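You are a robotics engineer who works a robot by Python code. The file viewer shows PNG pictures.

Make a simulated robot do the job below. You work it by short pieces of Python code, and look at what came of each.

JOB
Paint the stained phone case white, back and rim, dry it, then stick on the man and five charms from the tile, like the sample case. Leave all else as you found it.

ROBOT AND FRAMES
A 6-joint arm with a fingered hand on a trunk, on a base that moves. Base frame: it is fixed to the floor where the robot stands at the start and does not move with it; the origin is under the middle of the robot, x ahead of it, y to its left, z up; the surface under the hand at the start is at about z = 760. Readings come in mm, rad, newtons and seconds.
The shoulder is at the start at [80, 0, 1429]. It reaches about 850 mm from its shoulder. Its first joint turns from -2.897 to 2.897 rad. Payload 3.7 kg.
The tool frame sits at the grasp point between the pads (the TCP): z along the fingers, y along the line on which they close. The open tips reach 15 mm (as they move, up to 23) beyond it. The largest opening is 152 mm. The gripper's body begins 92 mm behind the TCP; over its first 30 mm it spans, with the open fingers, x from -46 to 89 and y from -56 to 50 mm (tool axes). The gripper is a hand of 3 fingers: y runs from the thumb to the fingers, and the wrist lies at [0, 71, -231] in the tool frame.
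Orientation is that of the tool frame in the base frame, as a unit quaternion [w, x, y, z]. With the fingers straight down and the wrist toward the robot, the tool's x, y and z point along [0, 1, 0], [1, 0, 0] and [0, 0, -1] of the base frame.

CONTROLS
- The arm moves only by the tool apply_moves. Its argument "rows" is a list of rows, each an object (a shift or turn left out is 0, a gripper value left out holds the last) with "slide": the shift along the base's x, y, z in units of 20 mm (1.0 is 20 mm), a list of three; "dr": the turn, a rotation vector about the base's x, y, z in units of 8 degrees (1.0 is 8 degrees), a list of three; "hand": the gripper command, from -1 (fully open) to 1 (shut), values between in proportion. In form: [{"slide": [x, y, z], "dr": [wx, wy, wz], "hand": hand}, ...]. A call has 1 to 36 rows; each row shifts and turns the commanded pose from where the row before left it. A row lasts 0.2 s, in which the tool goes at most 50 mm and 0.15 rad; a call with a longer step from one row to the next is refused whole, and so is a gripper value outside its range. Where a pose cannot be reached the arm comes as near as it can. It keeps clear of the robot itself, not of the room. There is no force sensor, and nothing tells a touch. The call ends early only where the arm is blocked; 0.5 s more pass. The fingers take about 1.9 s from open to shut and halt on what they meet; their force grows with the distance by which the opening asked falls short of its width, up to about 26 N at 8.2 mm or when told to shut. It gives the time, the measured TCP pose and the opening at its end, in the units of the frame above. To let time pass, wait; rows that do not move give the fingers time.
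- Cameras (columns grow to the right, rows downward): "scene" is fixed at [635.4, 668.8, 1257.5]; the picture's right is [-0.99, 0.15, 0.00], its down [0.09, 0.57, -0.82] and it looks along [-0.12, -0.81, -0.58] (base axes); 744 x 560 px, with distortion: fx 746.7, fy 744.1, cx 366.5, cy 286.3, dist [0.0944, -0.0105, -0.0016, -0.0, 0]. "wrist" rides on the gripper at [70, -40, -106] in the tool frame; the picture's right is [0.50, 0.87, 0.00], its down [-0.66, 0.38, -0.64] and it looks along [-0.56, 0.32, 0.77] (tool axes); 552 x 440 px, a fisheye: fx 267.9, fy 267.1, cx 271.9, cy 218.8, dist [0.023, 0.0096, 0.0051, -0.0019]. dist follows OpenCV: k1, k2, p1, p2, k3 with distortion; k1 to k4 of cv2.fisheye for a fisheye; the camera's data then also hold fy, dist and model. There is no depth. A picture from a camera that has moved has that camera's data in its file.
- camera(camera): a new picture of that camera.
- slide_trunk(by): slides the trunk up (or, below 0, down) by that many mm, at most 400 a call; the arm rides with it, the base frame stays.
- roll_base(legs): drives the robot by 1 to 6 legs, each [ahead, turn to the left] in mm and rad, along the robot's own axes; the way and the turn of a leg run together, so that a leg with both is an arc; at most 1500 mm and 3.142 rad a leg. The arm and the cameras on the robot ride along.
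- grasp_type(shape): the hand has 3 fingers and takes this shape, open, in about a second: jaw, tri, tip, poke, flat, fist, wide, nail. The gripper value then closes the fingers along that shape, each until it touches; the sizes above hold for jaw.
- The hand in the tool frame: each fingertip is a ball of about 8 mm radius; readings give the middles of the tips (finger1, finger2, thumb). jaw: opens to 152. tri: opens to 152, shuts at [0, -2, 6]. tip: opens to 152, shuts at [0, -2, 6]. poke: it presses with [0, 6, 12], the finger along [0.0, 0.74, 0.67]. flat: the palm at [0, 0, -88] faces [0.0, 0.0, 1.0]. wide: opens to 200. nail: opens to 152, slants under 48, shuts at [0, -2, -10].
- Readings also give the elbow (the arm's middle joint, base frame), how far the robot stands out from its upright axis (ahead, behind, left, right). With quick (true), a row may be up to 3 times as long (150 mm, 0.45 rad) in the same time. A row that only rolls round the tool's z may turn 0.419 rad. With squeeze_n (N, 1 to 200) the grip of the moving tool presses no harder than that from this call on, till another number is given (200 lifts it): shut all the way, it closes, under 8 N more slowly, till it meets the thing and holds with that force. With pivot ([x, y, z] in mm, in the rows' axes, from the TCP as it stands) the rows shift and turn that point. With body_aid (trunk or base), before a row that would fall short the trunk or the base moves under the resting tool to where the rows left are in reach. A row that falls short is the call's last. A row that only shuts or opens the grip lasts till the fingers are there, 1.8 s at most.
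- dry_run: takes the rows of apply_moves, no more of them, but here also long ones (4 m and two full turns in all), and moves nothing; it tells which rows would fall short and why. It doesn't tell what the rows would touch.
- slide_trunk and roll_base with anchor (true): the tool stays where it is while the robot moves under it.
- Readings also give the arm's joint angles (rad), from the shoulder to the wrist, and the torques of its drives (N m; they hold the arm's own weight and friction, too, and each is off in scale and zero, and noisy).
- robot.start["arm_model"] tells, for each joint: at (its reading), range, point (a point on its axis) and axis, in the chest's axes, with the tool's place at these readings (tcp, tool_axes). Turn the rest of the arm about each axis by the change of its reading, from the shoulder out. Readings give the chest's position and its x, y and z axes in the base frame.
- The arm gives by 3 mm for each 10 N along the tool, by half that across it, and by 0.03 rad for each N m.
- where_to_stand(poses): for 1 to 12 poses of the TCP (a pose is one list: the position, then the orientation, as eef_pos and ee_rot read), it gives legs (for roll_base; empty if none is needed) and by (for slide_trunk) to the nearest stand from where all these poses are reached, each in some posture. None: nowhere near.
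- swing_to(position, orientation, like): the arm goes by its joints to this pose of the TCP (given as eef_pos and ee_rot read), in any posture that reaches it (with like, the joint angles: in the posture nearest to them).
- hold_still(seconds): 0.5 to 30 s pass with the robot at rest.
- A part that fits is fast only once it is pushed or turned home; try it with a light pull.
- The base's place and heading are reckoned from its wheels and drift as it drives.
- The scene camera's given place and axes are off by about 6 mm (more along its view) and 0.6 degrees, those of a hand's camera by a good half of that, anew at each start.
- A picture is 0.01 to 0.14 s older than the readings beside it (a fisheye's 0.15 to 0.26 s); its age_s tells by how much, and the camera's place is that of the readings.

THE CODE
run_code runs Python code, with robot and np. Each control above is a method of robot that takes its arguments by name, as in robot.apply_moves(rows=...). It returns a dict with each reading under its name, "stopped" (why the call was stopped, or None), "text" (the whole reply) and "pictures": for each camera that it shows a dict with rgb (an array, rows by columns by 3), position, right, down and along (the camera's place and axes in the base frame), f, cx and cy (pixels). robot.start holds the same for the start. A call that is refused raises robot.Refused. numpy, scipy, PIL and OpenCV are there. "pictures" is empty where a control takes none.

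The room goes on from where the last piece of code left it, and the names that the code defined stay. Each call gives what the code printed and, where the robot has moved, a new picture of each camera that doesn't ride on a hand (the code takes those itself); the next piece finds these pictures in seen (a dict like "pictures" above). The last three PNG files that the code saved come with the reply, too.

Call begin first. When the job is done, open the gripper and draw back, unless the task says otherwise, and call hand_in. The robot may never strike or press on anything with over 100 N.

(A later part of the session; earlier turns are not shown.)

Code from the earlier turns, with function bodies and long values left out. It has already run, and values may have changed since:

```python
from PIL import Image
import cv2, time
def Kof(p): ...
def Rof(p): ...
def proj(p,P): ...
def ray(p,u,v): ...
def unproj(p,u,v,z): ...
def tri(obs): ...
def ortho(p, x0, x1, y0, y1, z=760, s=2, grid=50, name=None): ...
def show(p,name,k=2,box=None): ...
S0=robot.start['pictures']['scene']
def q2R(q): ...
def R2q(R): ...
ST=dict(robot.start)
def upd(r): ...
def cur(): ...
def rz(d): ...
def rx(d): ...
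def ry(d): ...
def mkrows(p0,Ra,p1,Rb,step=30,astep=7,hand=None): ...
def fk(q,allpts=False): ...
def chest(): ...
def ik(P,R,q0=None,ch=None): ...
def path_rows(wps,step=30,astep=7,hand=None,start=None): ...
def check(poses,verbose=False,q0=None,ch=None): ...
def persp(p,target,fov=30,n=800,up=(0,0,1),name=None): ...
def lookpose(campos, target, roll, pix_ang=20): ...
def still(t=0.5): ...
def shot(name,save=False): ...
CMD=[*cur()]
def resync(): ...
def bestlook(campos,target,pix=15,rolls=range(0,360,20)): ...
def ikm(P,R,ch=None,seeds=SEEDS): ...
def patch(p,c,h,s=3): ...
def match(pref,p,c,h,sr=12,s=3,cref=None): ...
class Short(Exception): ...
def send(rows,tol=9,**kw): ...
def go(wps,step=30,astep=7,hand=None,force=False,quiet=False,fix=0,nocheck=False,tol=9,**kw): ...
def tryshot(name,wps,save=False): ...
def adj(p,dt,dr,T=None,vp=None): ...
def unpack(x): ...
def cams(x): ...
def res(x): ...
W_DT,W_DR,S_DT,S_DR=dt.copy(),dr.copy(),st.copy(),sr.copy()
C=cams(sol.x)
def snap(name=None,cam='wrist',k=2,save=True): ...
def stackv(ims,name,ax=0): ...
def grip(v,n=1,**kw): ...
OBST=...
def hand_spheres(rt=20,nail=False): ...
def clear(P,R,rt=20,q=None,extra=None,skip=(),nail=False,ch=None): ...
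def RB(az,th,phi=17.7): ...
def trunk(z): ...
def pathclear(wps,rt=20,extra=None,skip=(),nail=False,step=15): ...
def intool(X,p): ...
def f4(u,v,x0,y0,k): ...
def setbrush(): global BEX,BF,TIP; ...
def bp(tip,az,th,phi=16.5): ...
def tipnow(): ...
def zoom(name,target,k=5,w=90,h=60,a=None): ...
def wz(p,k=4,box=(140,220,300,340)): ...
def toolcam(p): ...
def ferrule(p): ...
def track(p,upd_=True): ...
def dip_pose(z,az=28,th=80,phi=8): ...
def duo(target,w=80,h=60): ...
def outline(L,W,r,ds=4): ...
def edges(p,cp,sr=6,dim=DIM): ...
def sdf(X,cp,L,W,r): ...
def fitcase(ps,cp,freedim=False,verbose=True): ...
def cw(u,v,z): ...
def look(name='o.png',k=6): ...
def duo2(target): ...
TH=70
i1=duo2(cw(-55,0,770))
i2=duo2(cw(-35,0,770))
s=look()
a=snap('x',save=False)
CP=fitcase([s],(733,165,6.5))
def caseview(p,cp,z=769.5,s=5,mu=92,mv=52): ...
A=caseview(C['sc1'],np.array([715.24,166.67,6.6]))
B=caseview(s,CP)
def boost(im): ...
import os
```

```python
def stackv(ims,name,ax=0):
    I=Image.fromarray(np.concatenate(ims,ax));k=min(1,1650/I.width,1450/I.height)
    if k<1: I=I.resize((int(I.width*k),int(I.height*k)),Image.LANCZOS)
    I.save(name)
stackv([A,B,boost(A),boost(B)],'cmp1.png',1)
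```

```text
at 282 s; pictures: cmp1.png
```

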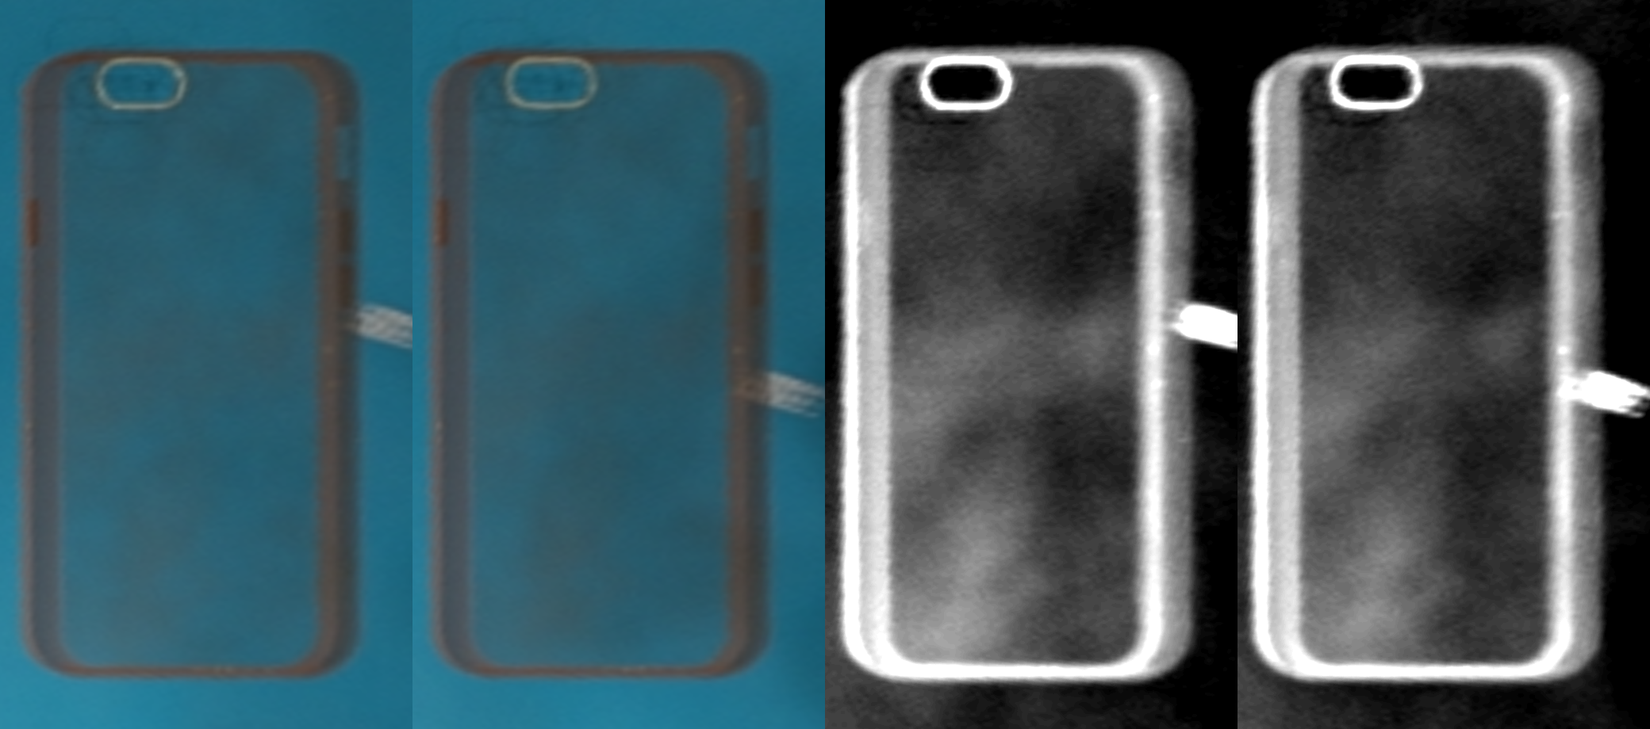

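```python
TH=80;AZ=CP[2]+25
def duo3(target):
    a=snap('x',save=False);s=snap(cam='scene');u=proj(s,target);x0,y0=int(u[0])-30,int(u[1])-25
    I=Image.fromarray(s['rgb']).crop((x0,y0,x0+60,y0+45)).resize((420,315),Image.LANCZOS)
    return np.vstack([np.array(I),wz(a,6,(160,280,230,340))])
ims=[]
go([bp(cw(-30,0,778),AZ,TH)],step=20,fix=1);still();ims.append(duo3(cw(-30,0,770)))
go([bp(cw(-30,0,771.3),AZ,TH)],step=3);print(tipnow());still();ims.append(duo3(cw(-30,0,770)))
still(3);ims.append(duo3(cw(-30,0,770)))
go([bp(cw(-24,0,771.3),AZ,TH)],step=3);print(tipnow());ims.append(duo3(cw(-30,0,770)))
row1=np.hstack(ims);ims=[]
go([bp(cw(-18,0,771.3),AZ,TH)],step=6);print(tipnow());ims.append(duo3(cw(-30,0,770)))
go([bp(cw(-18,0,774),AZ,TH)],step=3);print(tipnow());ims.append(duo3(cw(-30,0,770)))
go([bp(cw(-18,0,777),AZ,TH)],step=3);print(tipnow());ims.append(duo3(cw(-30,0,770)))
go([bp(cw(-18,0,790),AZ,TH)],step=13);print(tipnow());ims.append(duo3(cw(-30,0,770)))
stackv([row1,np.hstack(ims)],'o.png')
```

```text
t 284.2 at [714.6 195.7 883.6] err [ 0.34 -0.56  1.81] aerr [ 0.07 -0.13  0.01] gap 13.3 q [ 0.01  0.09  0.    1.44  1.21 -1.45 -0.08]
t 285.6 at [715.2 195.9 875.1] err [ 0.94 -0.36  0.01] aerr [ 0.07 -0.13  0.01] gap 13.3 q [ 0.    0.1   0.    1.41  1.21 -1.44 -0.11]
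[704.43 159.74 771.24]
t 290.1 at [720.7 196.4 874.3] err [ 0.47 -0.42 -0.79] aerr [ 0.07 -0.13  0.01] gap 13.3 q [ 0.    0.12  0.    1.38  1.21 -1.44 -0.11]
[709.93 160.24 770.44]
t 290.8 at [727.1 196.5 874.2] err [ 0.89 -0.88 -0.89] aerr [-0.01 -0.18 -0.06] gap 13.3 q [ 0.    0.13  0.    1.35  1.21 -1.44 -0.12]
[716.36 160.22 770.38]
t 291.3 at [727.  197.8 878.2] err [0.79 0.42 0.41] aerr [ 0.07 -0.13  0.01] gap 13.3 q [-0.    0.13  0.    1.37  1.21 -1.44 -0.1 ]
[716.23 161.64 774.34]
t 291.9 at [726.7 197.  879.8] err [ 0.49 -0.38 -0.99] aerr [-0.01 -0.18 -0.06] gap 13.3 q [-0.    0.13  0.    1.38  1.21 -1.44 -0.09]
[715.96 160.72 775.98]
t 292.4 at [725.6 195.9 894.1] err [-0.61 -1.48  0.31] aerr [-0.01 -0.18 -0.06] gap 13.3 q [ 0.    0.12  0.    1.44  1.2  -1.46 -0.04]
[714.86 159.62 790.28]
at 292 s; pictures: scene, o.png
```

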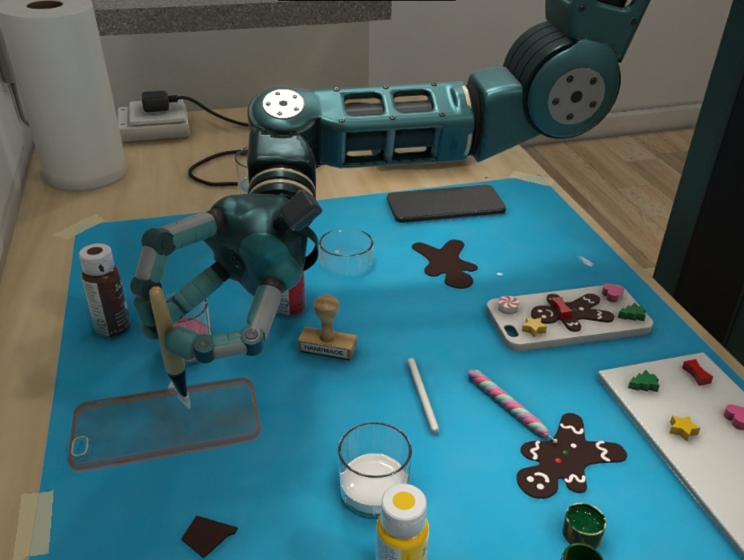

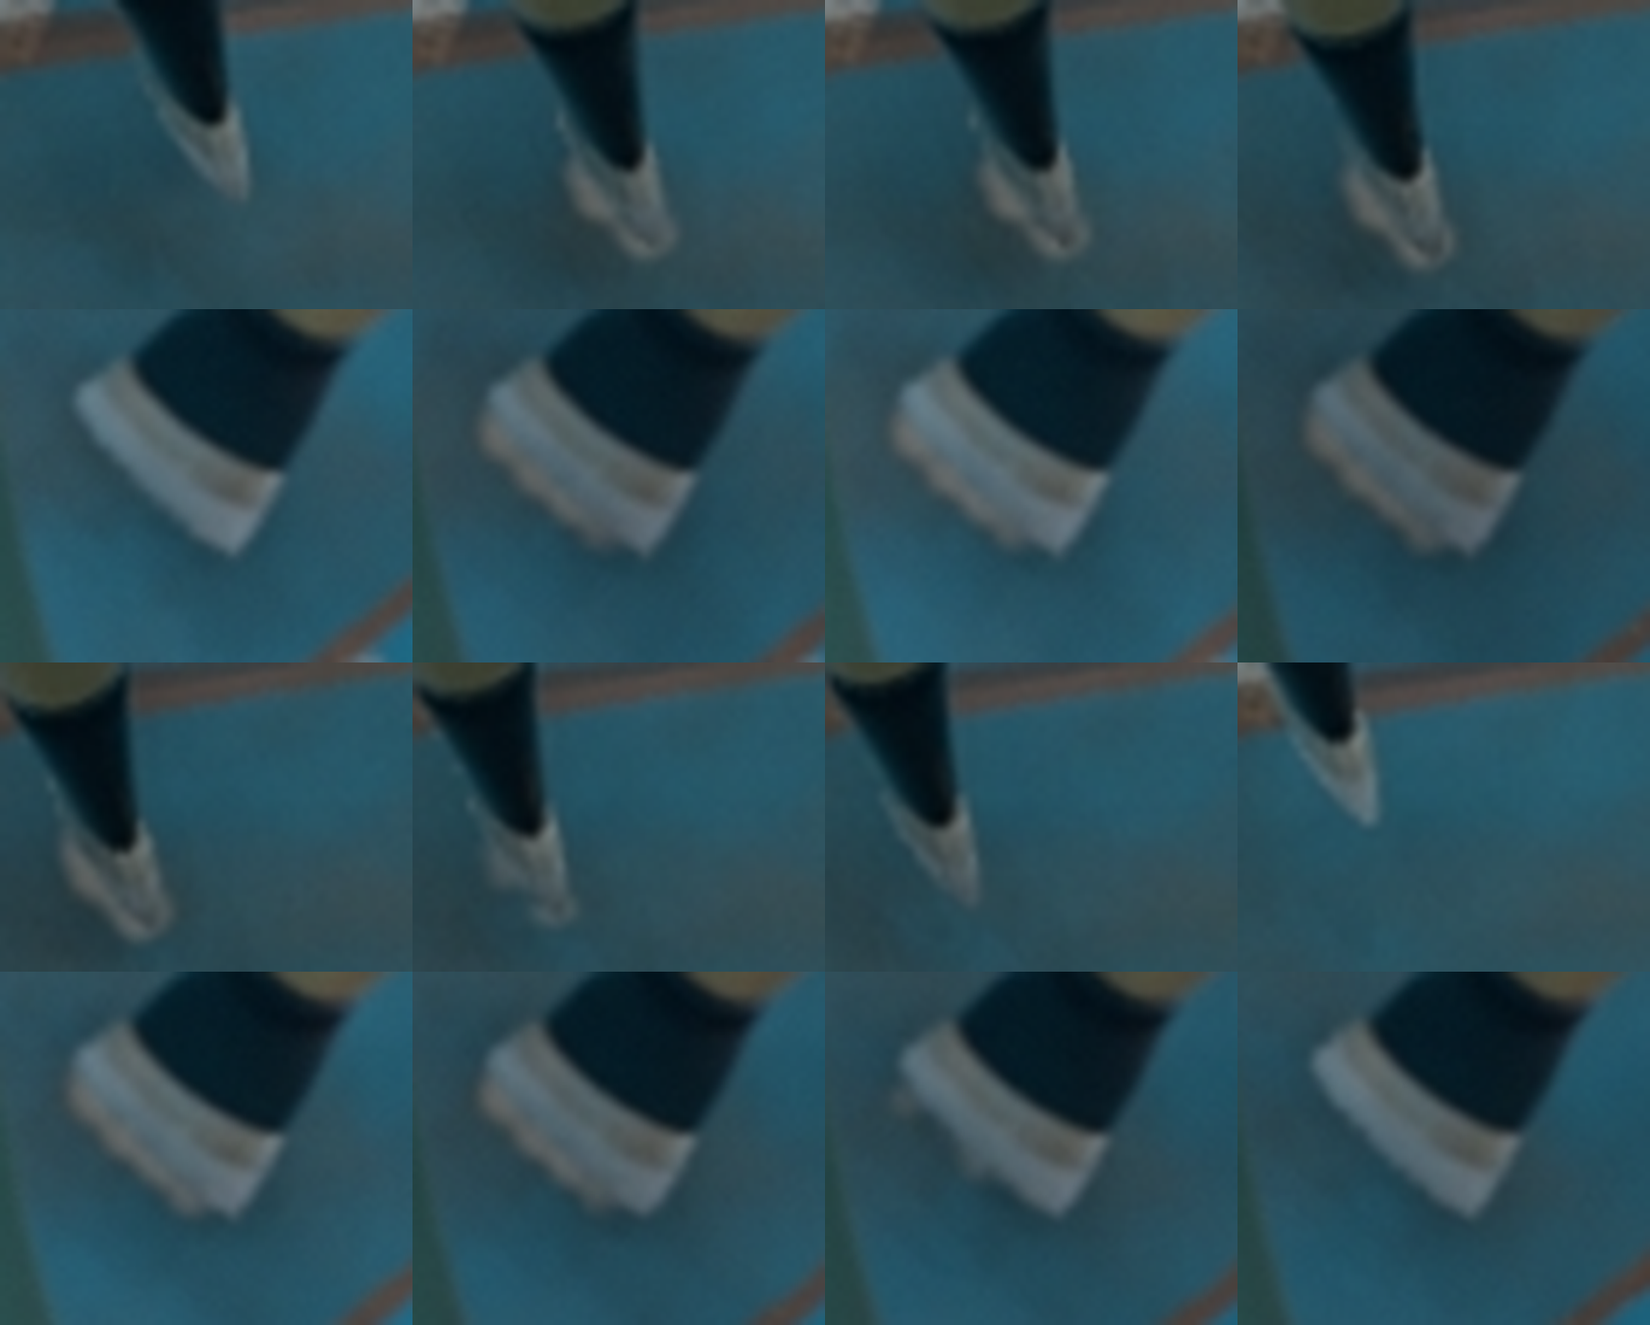

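```python
OBST['wall']=(1930,250,1005,2000)
def dip(z=767.5,wait=1):
    t=tipnow()
    if t[2]<825: go([(CMD[0]+[0,0,828-t[2]],None)],step=20,quiet=True)
    go([dip_pose(830)],step=25,quiet=True)
    go([dip_pose(790),(*dip_pose(z),6)],step=12,quiet=True);print('dip',tipnow());still(wait)
    go([dip_pose(800)],step=8,quiet=True);still(0.5)
    go([dip_pose(830)],step=15,quiet=True)
dip()
TH=45;AZ=CP[2]
wp=[bp(cw(-60,0,830),AZ,TH),bp(cw(-60,0,776),AZ,TH),bp(cw(0,0,768),AZ,TH)]
print(pathclear(wp,12,BEX,nail=True))
go(wp[:2],step=20,fix=1);a=shot('x');track(a);f0=ferrule(a)[0]
ims=[]
for z in [773,772,771,770,769,768,767]:
    go([bp(cw(-60,0,z),AZ,TH)],step=3,quiet=True);a=shot('x');f=ferrule(a)[0];print(z,tipnow(),f-f0)
    if f[1]-f0[1]>0.7: break
stackv([duo2(cw(-60,0,770))],'o.png')
```

```text
dip [563.4  261.08 767.42]
((np.float64(27.6), 'whiteg', 22, array([620., 268., 928.])), np.float64(0.0), array([-0.17,  0.43,  0.  ,  1.17,  0.86, -1.27,  0.82]))
t 304.1 at [753.4 189.5 844.9] err [ 0.46 -1.   -0.14] aerr [-0.02  0.31  0.08] gap 13.3 q [-0.18  0.23  0.    1.5   0.83 -1.36  0.94]
ferrule [200.34 288.98] 581 tip moved in hand [ 0.03 -0.12  2.22]
slant 15.579193600388972
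773 [672.77 156.88 772.7 ] [0.03 0.  ]
772 [672.3  155.96 772.88] [-0.02 -0.04]
771 [672.83 155.44 771.54] [-0.03  0.11]
770 [673.78 157.34 771.84] [-0.08  1.31]
at 309 s; pictures: scene, o.png
```

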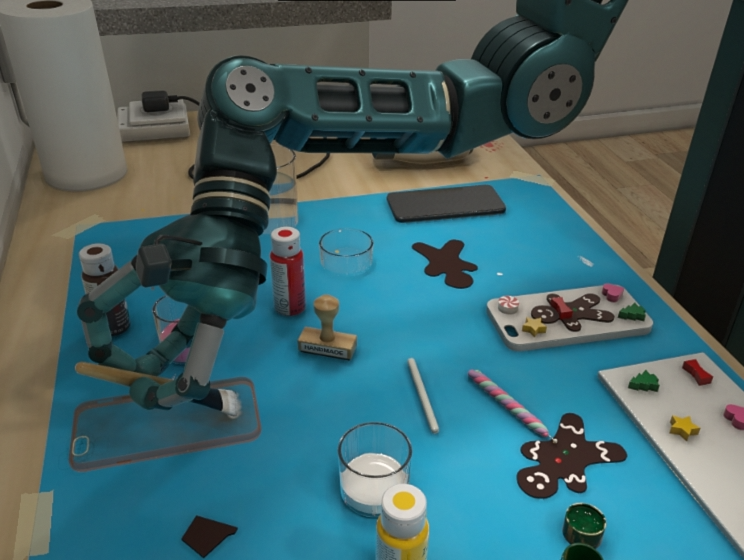

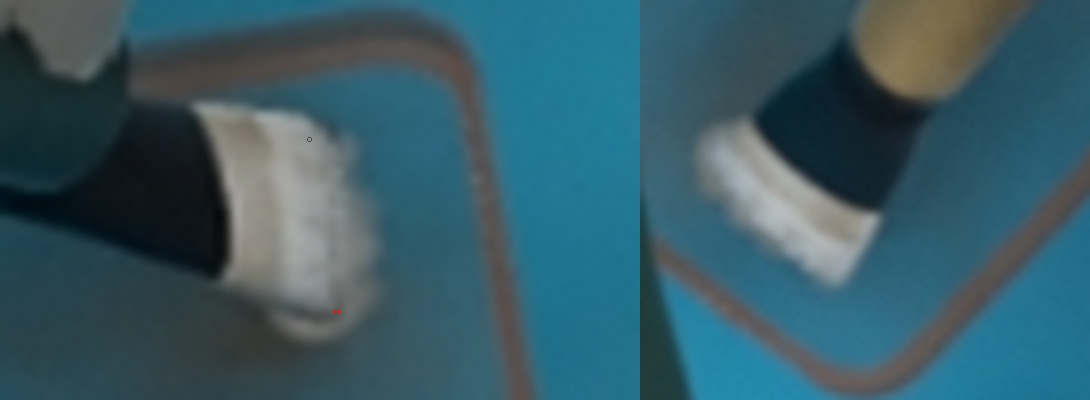

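```python
ims=[]
for u in [-48,-36,-20]:
    go([bp(cw(u,0,770),AZ,TH)],step=4,quiet=True);ims.append(duo2(cw(u-10,0,770)));print(tipnow(),ferrule(C['x'])[0]-f0)
stackv(ims,'o2.png')
go([bp(cw(-20,0,785),AZ,TH,),bp(cw(-100,40,830),CP[2]+10,75)],step=15)
s=look();fitcase([s],CP);a=snap('x',save=False);track(a,False)
```

```text
[685.68 158.34 769.54] [-0.17  1.24]
[696.58 158.44 769.74] [-0.21  1.24]
[712.98 159.64 769.04] [-0.42  1.25]
t 317.3 at [659.3 225.4 930.9] err [ 0.88 -2.33  0.08] aerr [-0.42  0.43  0.11] gap 13.3 q [-0.29 -0.16  0.    1.99  0.92 -1.15  0.56]
case [737.8  162.67   5.28] n 101 med 0.27 
ferrule [200.56 289.08] 570 tip moved in hand [-0.01  0.24 -0.01]
at 318 s; pictures: scene, o2.png, o.png
```

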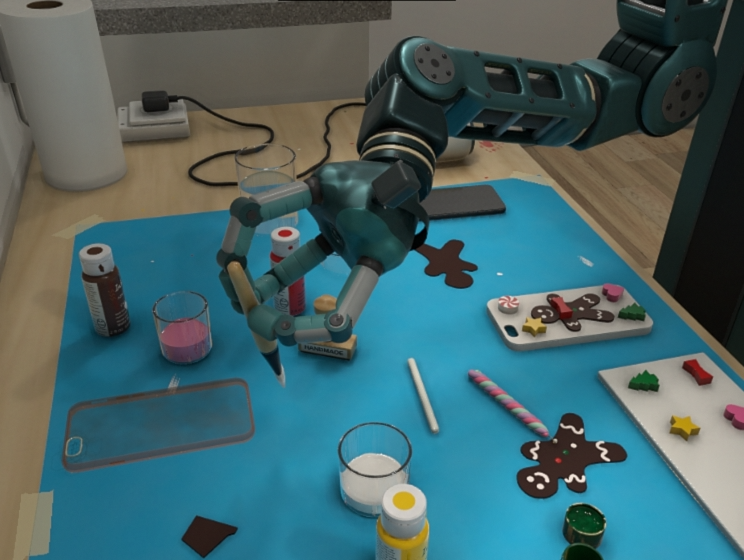

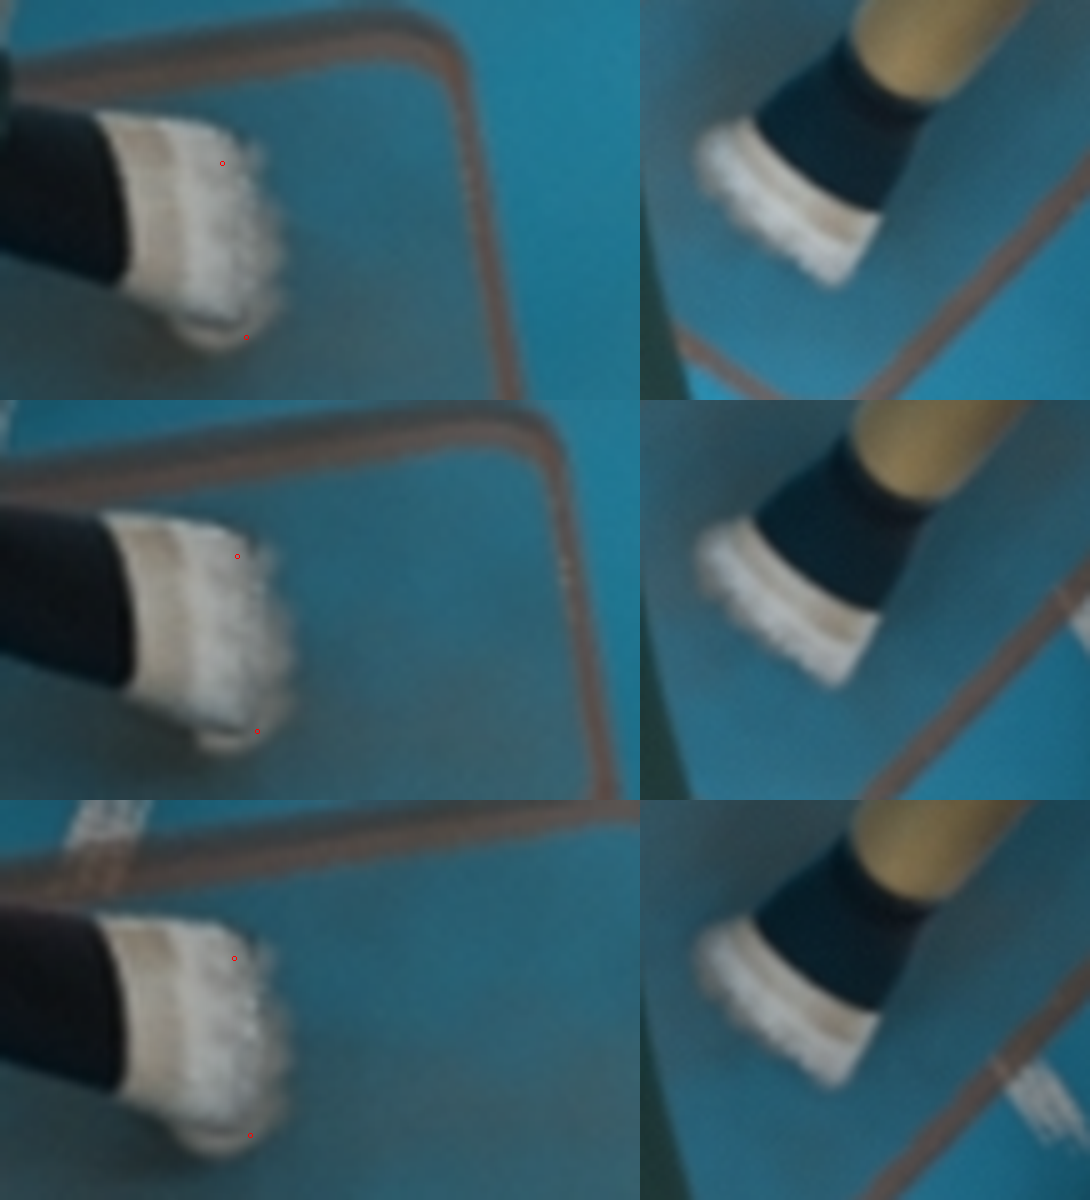

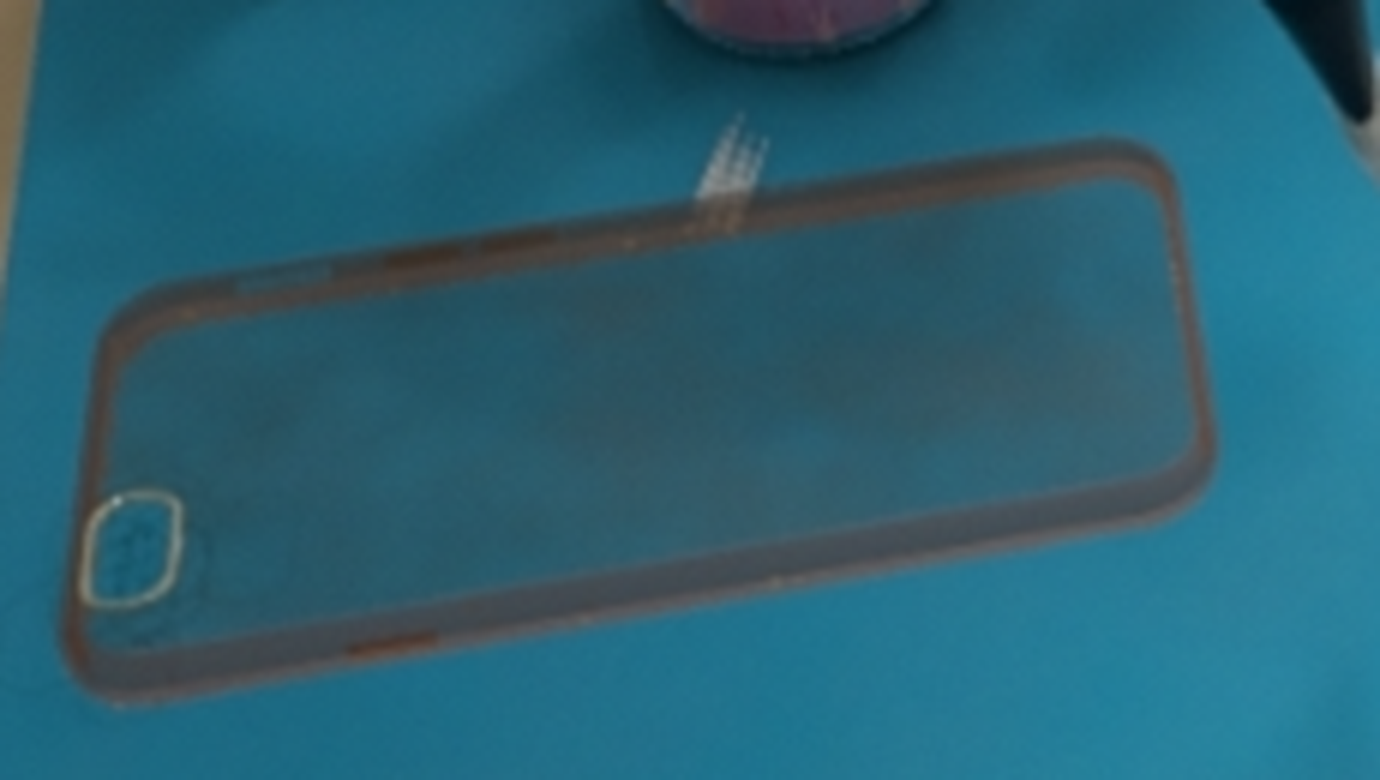

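```python
CP=fitcase([s],CP)
def ratio(im):
    f=cv2.GaussianBlur(im.astype(np.float32),(0,0),6);return f[...,0]/f[...,2]
s2=[snap(cam='scene') for i in range(3)]
B=np.mean([caseview(x,CP).astype(np.float32) for x in s2],0)
A=np.mean([caseview(x,np.array([715.24,166.67,6.6])).astype(np.float32) for x in [C['sc1'],adj(S0,S_DT,S_DR)]],0)
d=ratio(B)-ratio(A)
g=lambda x:np.clip(x,0,255).astype(np.uint8)[...,None].repeat(3,2)
stackv([g((ratio(A)-.3)*900),g((ratio(B)-.3)*900),g(128+d*2000)],'cmp2.png',1)
go([bp(cw(-60,0,800),CP[2],20,0)],step=20)
a=shot('x',True)
```

```text
case [737.8  162.67   5.28] n 101 med 0.27 
t 320.1 at [783.5 159.4 829. ] err [-1.02 -1.81  0.3 ] aerr [-0.15  0.49  0.04] gap 13.3 q [-0.08  0.53  0.    1.07  0.92 -1.43  1.29]
at 321 s; pictures: scene, cmp2.png, x.png
```

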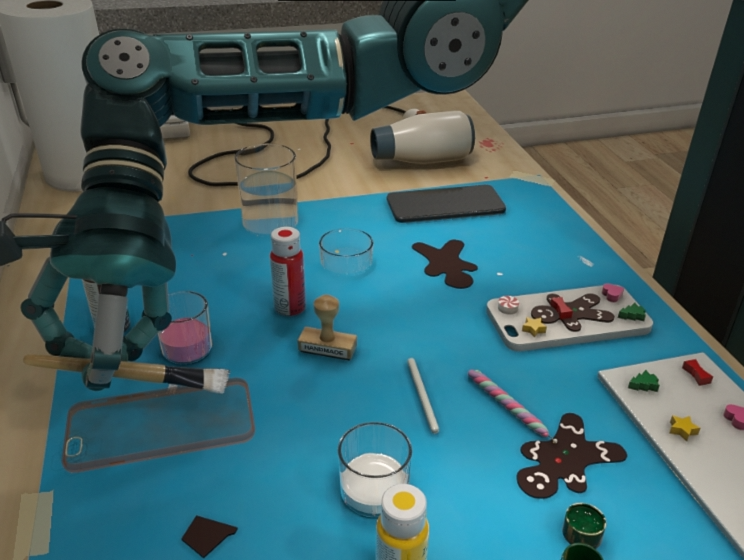

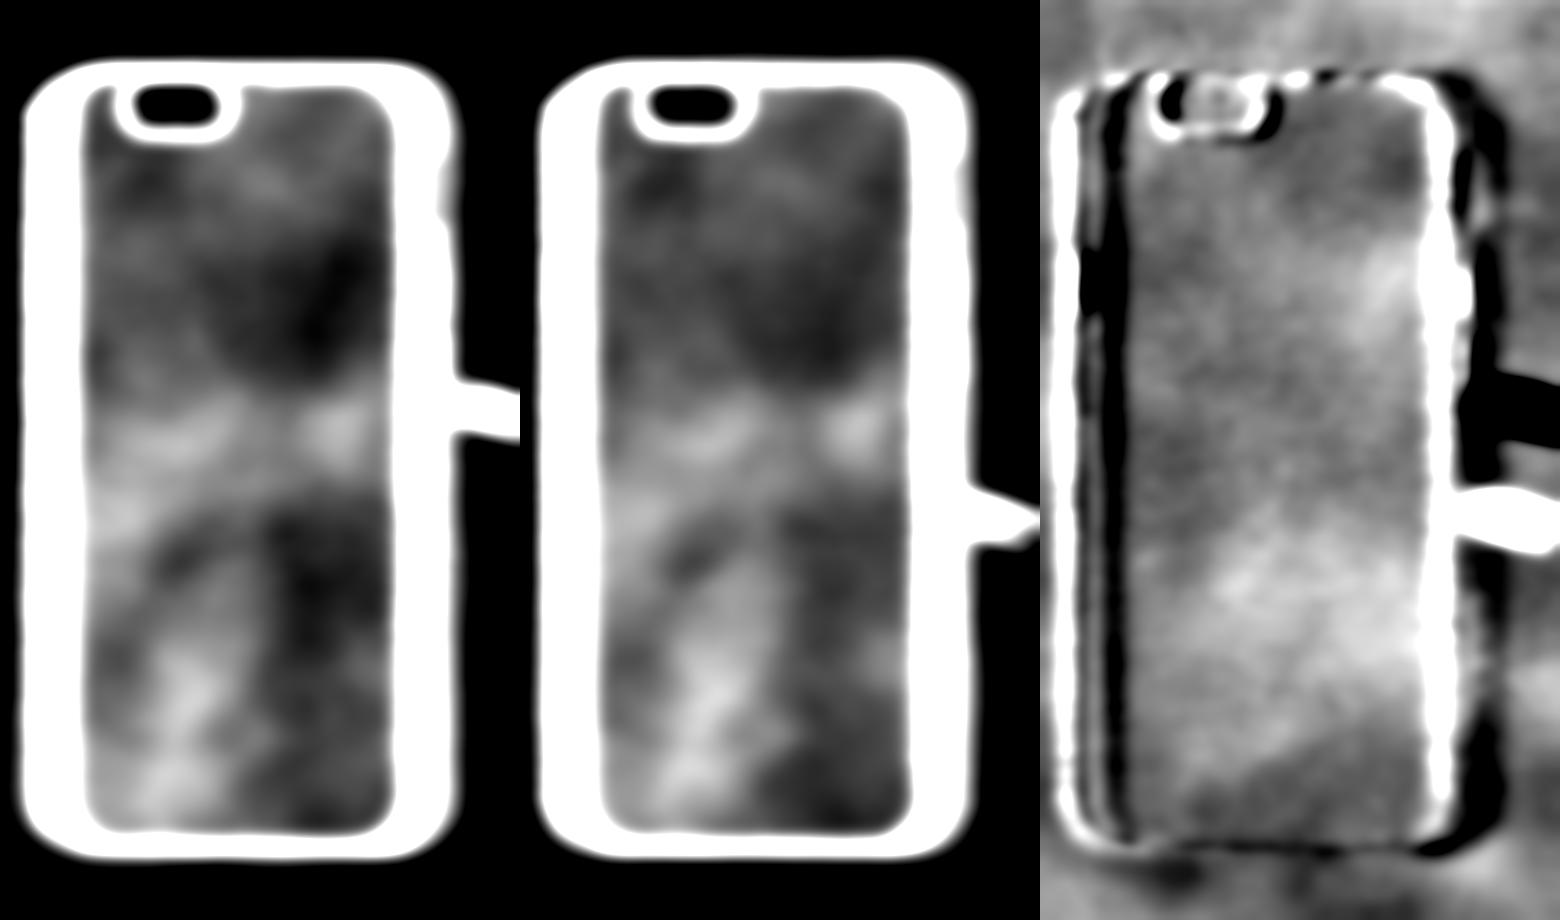

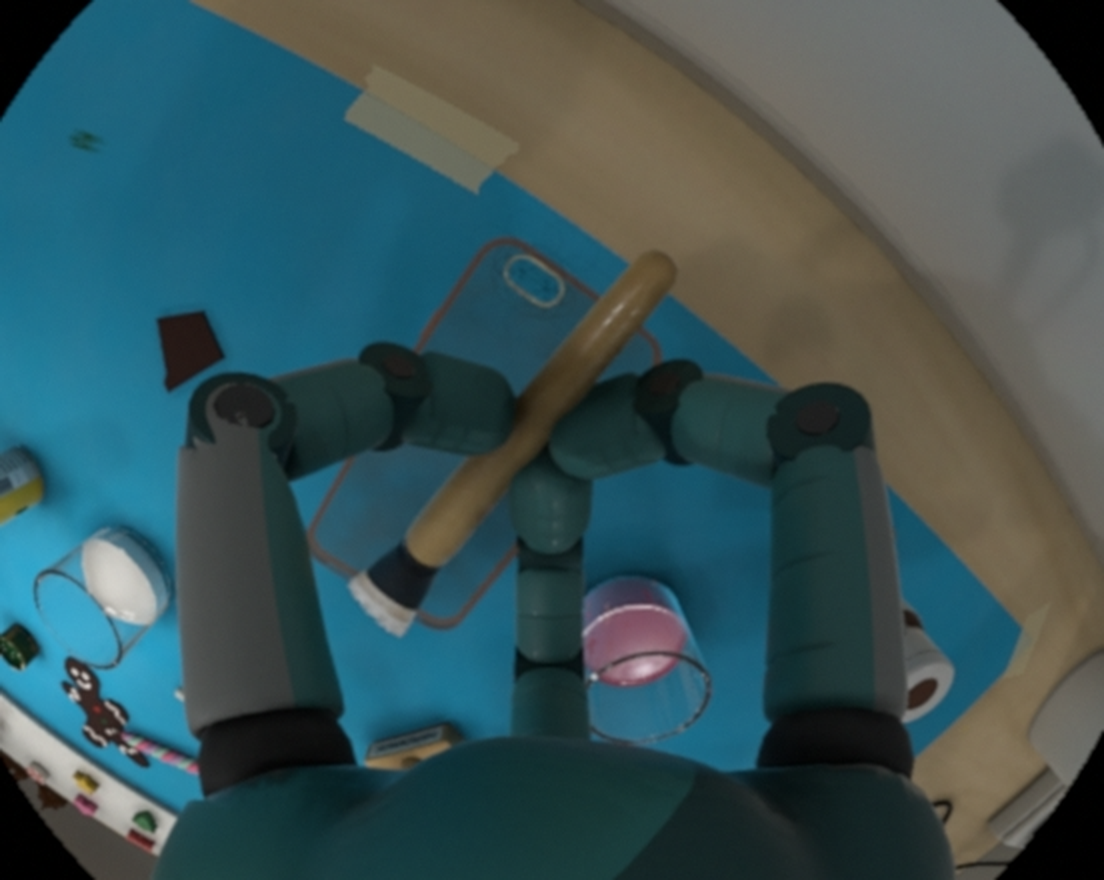

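```python
TH=86;AZ=CP[2]+10;PH=12
wp=[bp(cw(-30,0,810),AZ,60,PH),bp(cw(-30,0,778),AZ,TH,PH),bp(cw(-30,0,766),AZ,TH,PH),bp(cw(-30,0,766),AZ+30,TH,PH),bp(cw(-30,0,766),AZ-10,TH,PH)]
print(pathclear(wp,12,BEX,nail=True))
go(wp[:2],step=20,fix=1)
go([wp[2]],step=3);print(tipnow(),ST['joint torques']);i1=duo2(cw(-30,0,770));still(1.5)
go([wp[3]],astep=4);print(tipnow(),ST['joint torques']);i2=duo2(cw(-30,0,770))
go([wp[2]],astep=4);print(tipnow(),ST['joint torques'])
go([bp(cw(-30,0,785),AZ,TH,PH)],step=6);i3=duo2(cw(-30,0,770))
stackv([i1,i2,i3],'o2.png')
go([bp(cw(-100,40,830),CP[2]+10,75)],step=15)
s=look();fitcase([s],CP);a=snap('x',save=False);track(a,False)
```

```text
((np.float64(3.6), 'red', 4, array([713., 183., 874.])), np.float64(0.0), array([-0.19, -0.08,  0.  ,  1.5 ,  1.36, -0.8 , -0.06]))
t 323.7 at [720.  180.6 885.6] err [ 0.24 -0.37 -0.07] aerr [-0.19  0.22  0.06] gap 13.3 q [-0.07 -0.04  0.    1.51  1.33 -1.09 -0.08]
t 324.8 at [720.5 180.8 876. ] err [ 0.74 -0.17  2.33] aerr [-0.19 -0.12  0.03] gap 13.3 q [-0.07 -0.03  0.    1.46  1.35 -1.09 -0.13]
[708.91 159.36 768.38] [1.06, 3.66, 0.25, 3.02, 0.08, 0.4, 0.33]
t 329.0 at [707.  185.8 875.2] err [-0.64  1.73  1.53] aerr [-0.14 -0.16 -0.21] gap 13.3 q [ 0.11  0.27  0.    1.05  1.26 -1.72 -0.4 ]
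[707.5  161.37 767.6 ] [0.87, 8.63, 0.79, 3.22, 0.15, 0.15, 0.21]
t 331.4 at [719.9 183.4 875.5] err [0.14 2.43 1.83] aerr [-0.08  0.07  0.  ] gap 13.3 q [-0.07 -0.03  0.    1.45  1.36 -1.07 -0.13]
[707.93 162.19 767.88] [0.65, 3.7, 0.77, 3.89, 0.33, 0.15, 0.23]
t 332.6 at [719.7 182.2 891.9] err [-0.06  1.23 -0.77] aerr [-0.08  0.07  0.  ] gap 12.7 q [-0.07 -0.04  0.    1.53  1.32 -1.09 -0.06]
t 334.7 at [662.3 227.8 930.8] err [-0.94  0.05 -0.02] aerr [ 0.   -0.27  0.02] gap 12.6 q [-0.3  -0.15  0.    1.97  0.93 -1.12  0.55]
case [737.89 162.28   5.25] n 101 med 0.26 
ferrule [202.66 289.08] 560 tip moved in hand [-0.08  2.3   0.86]
at 335 s; pictures: scene, o2.png, o.png
```

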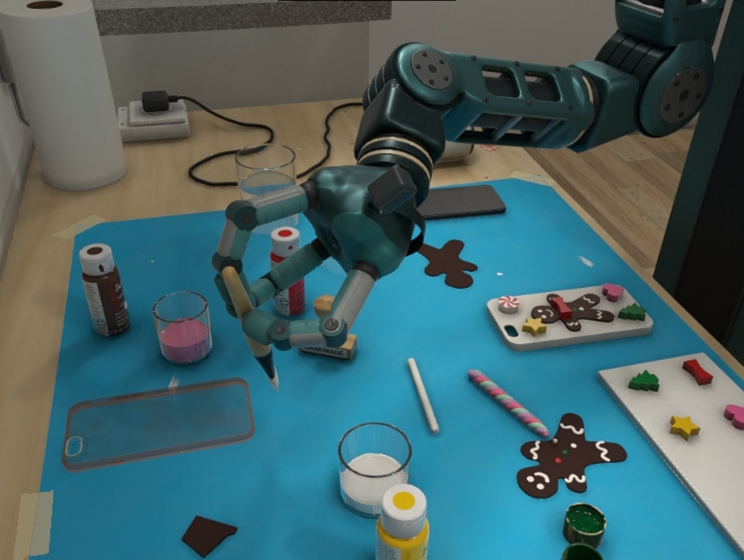

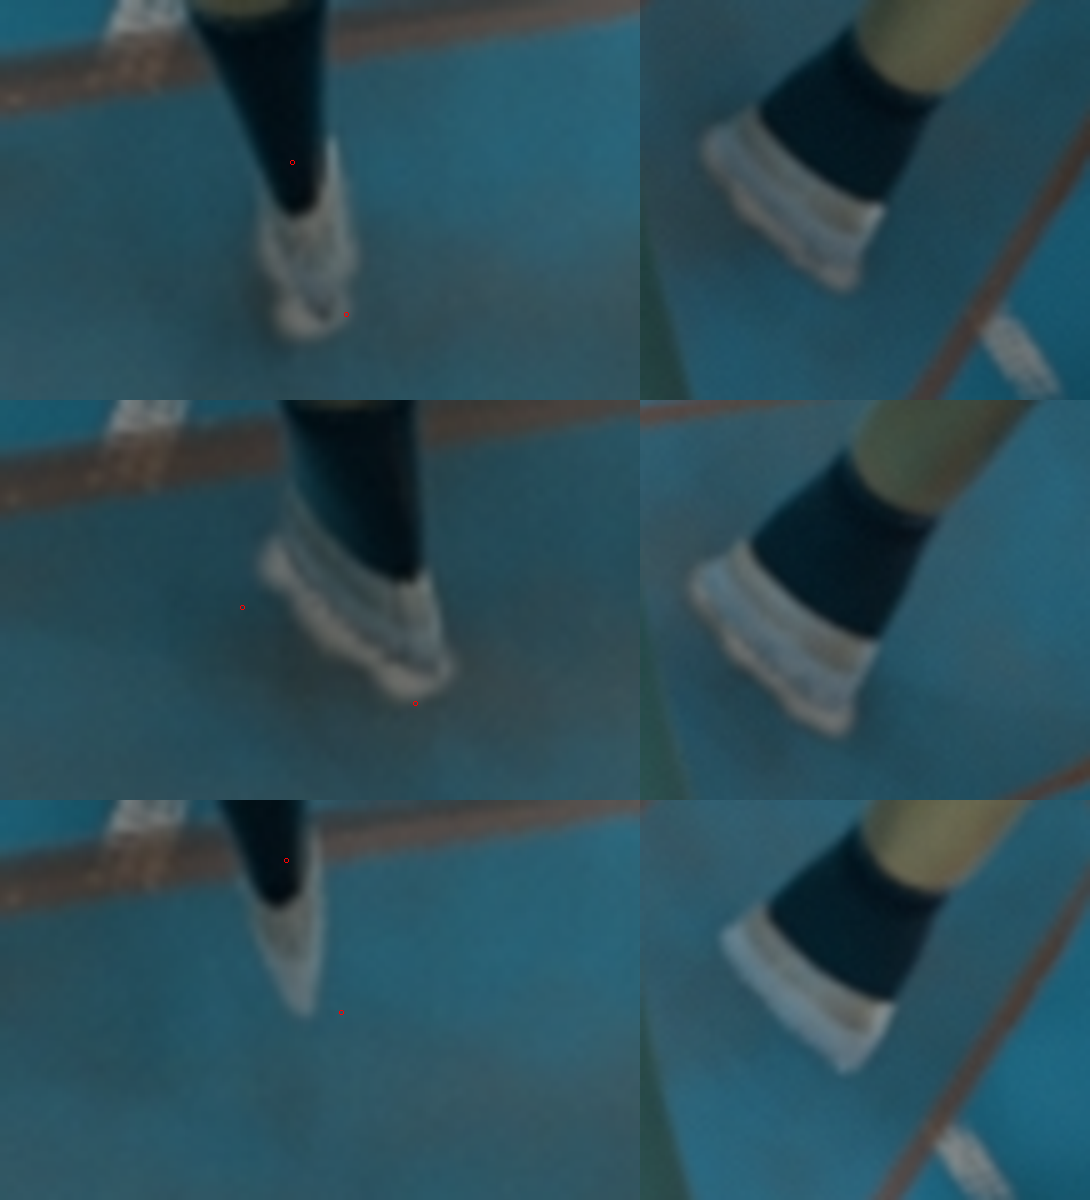

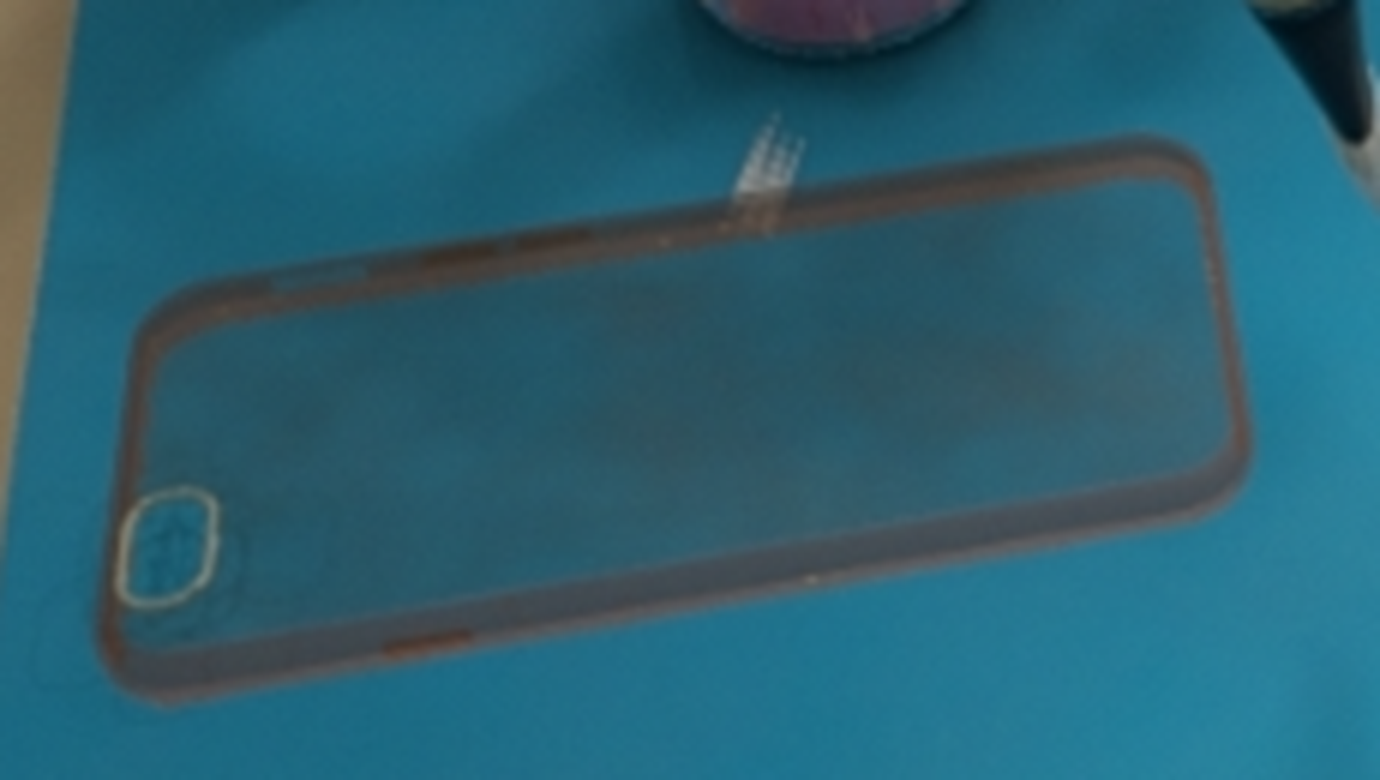

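```python
CP=fitcase([s],CP)
go([bp((562,264,900),28,80,8),bp((480,330,930),50,70,8)],step=25)
still()
s2=[snap(cam='scene') for i in range(3)]
B=np.mean([caseview(x,CP).astype(np.float32) for x in s2],0)
A=caseview(adj(S0,S_DT,S_DR),np.array([715.24,166.67,6.6])).astype(np.float32)
d=ratio(B)-ratio(A)
bl=lambda x:cv2.GaussianBlur(x,(0,0),5)
stackv([g((ratio(A)-.3)*900),g((ratio(B)-.3)*900),g(128+d*2000),g(128+(bl(B)-bl(A))[...,0]*12)],'cmp2.png',1)
u=proj(s2[0],tipnow());print(u)
```

```text
case [737.89 162.28   5.25] n 101 med 0.26 
t 337.6 at [ 501.4  373.5 1029.1] err [-1.02  1.87 -0.6 ] aerr [-0.15 -0.09 -0.03] gap 12.7 q [-0.67 -0.04  0.    2.27  1.04 -1.51  0.92]
[522.27 383.93]
at 338 s; pictures: scene, cmp2.png
```

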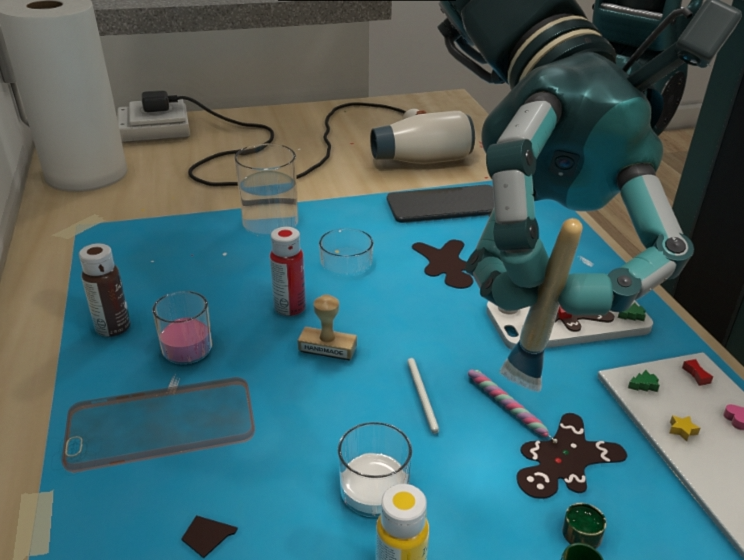

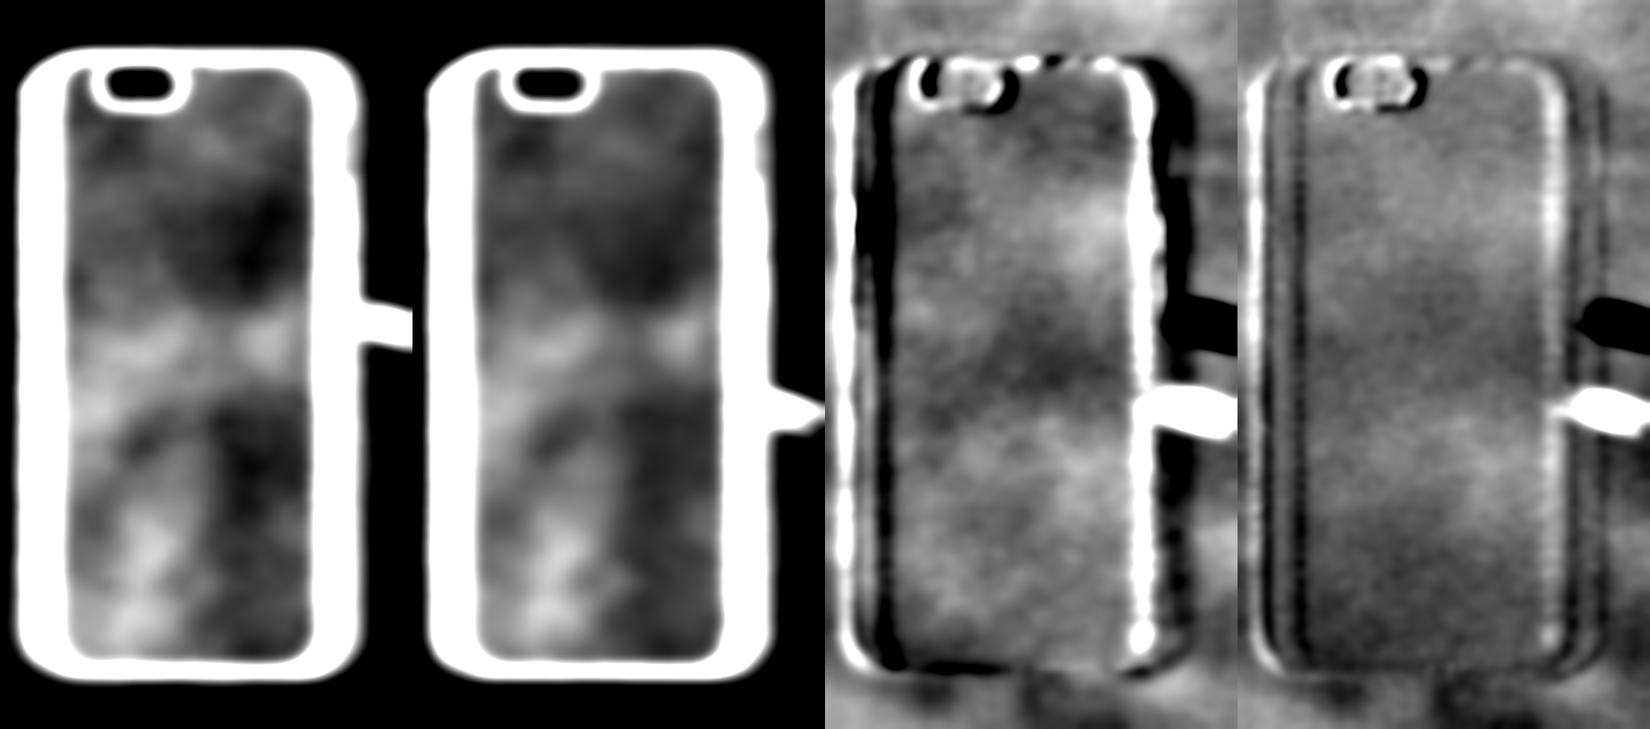

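```python
av=np.mean([x['rgb'].astype(float) for x in s2],0).astype(np.uint8)
i1=np.array(Image.fromarray(av).crop((485,335,565,405)).resize((800,700),Image.LANCZOS))
i2=np.array(Image.fromarray(av).crop((335,440,415,510)).resize((800,700),Image.LANCZOS))
i3=np.array(Image.fromarray(S0['rgb']).crop((335,440,415,510)).resize((800,700),Image.LANCZOS))
i4=np.array(Image.fromarray(av).crop((150,300,230,370)).resize((800,700),Image.LANCZOS))
stackv([np.hstack([i1,i2]),np.hstack([i4,i3])],'o.png')
```

```text
at 338 s; pictures: o.png
```

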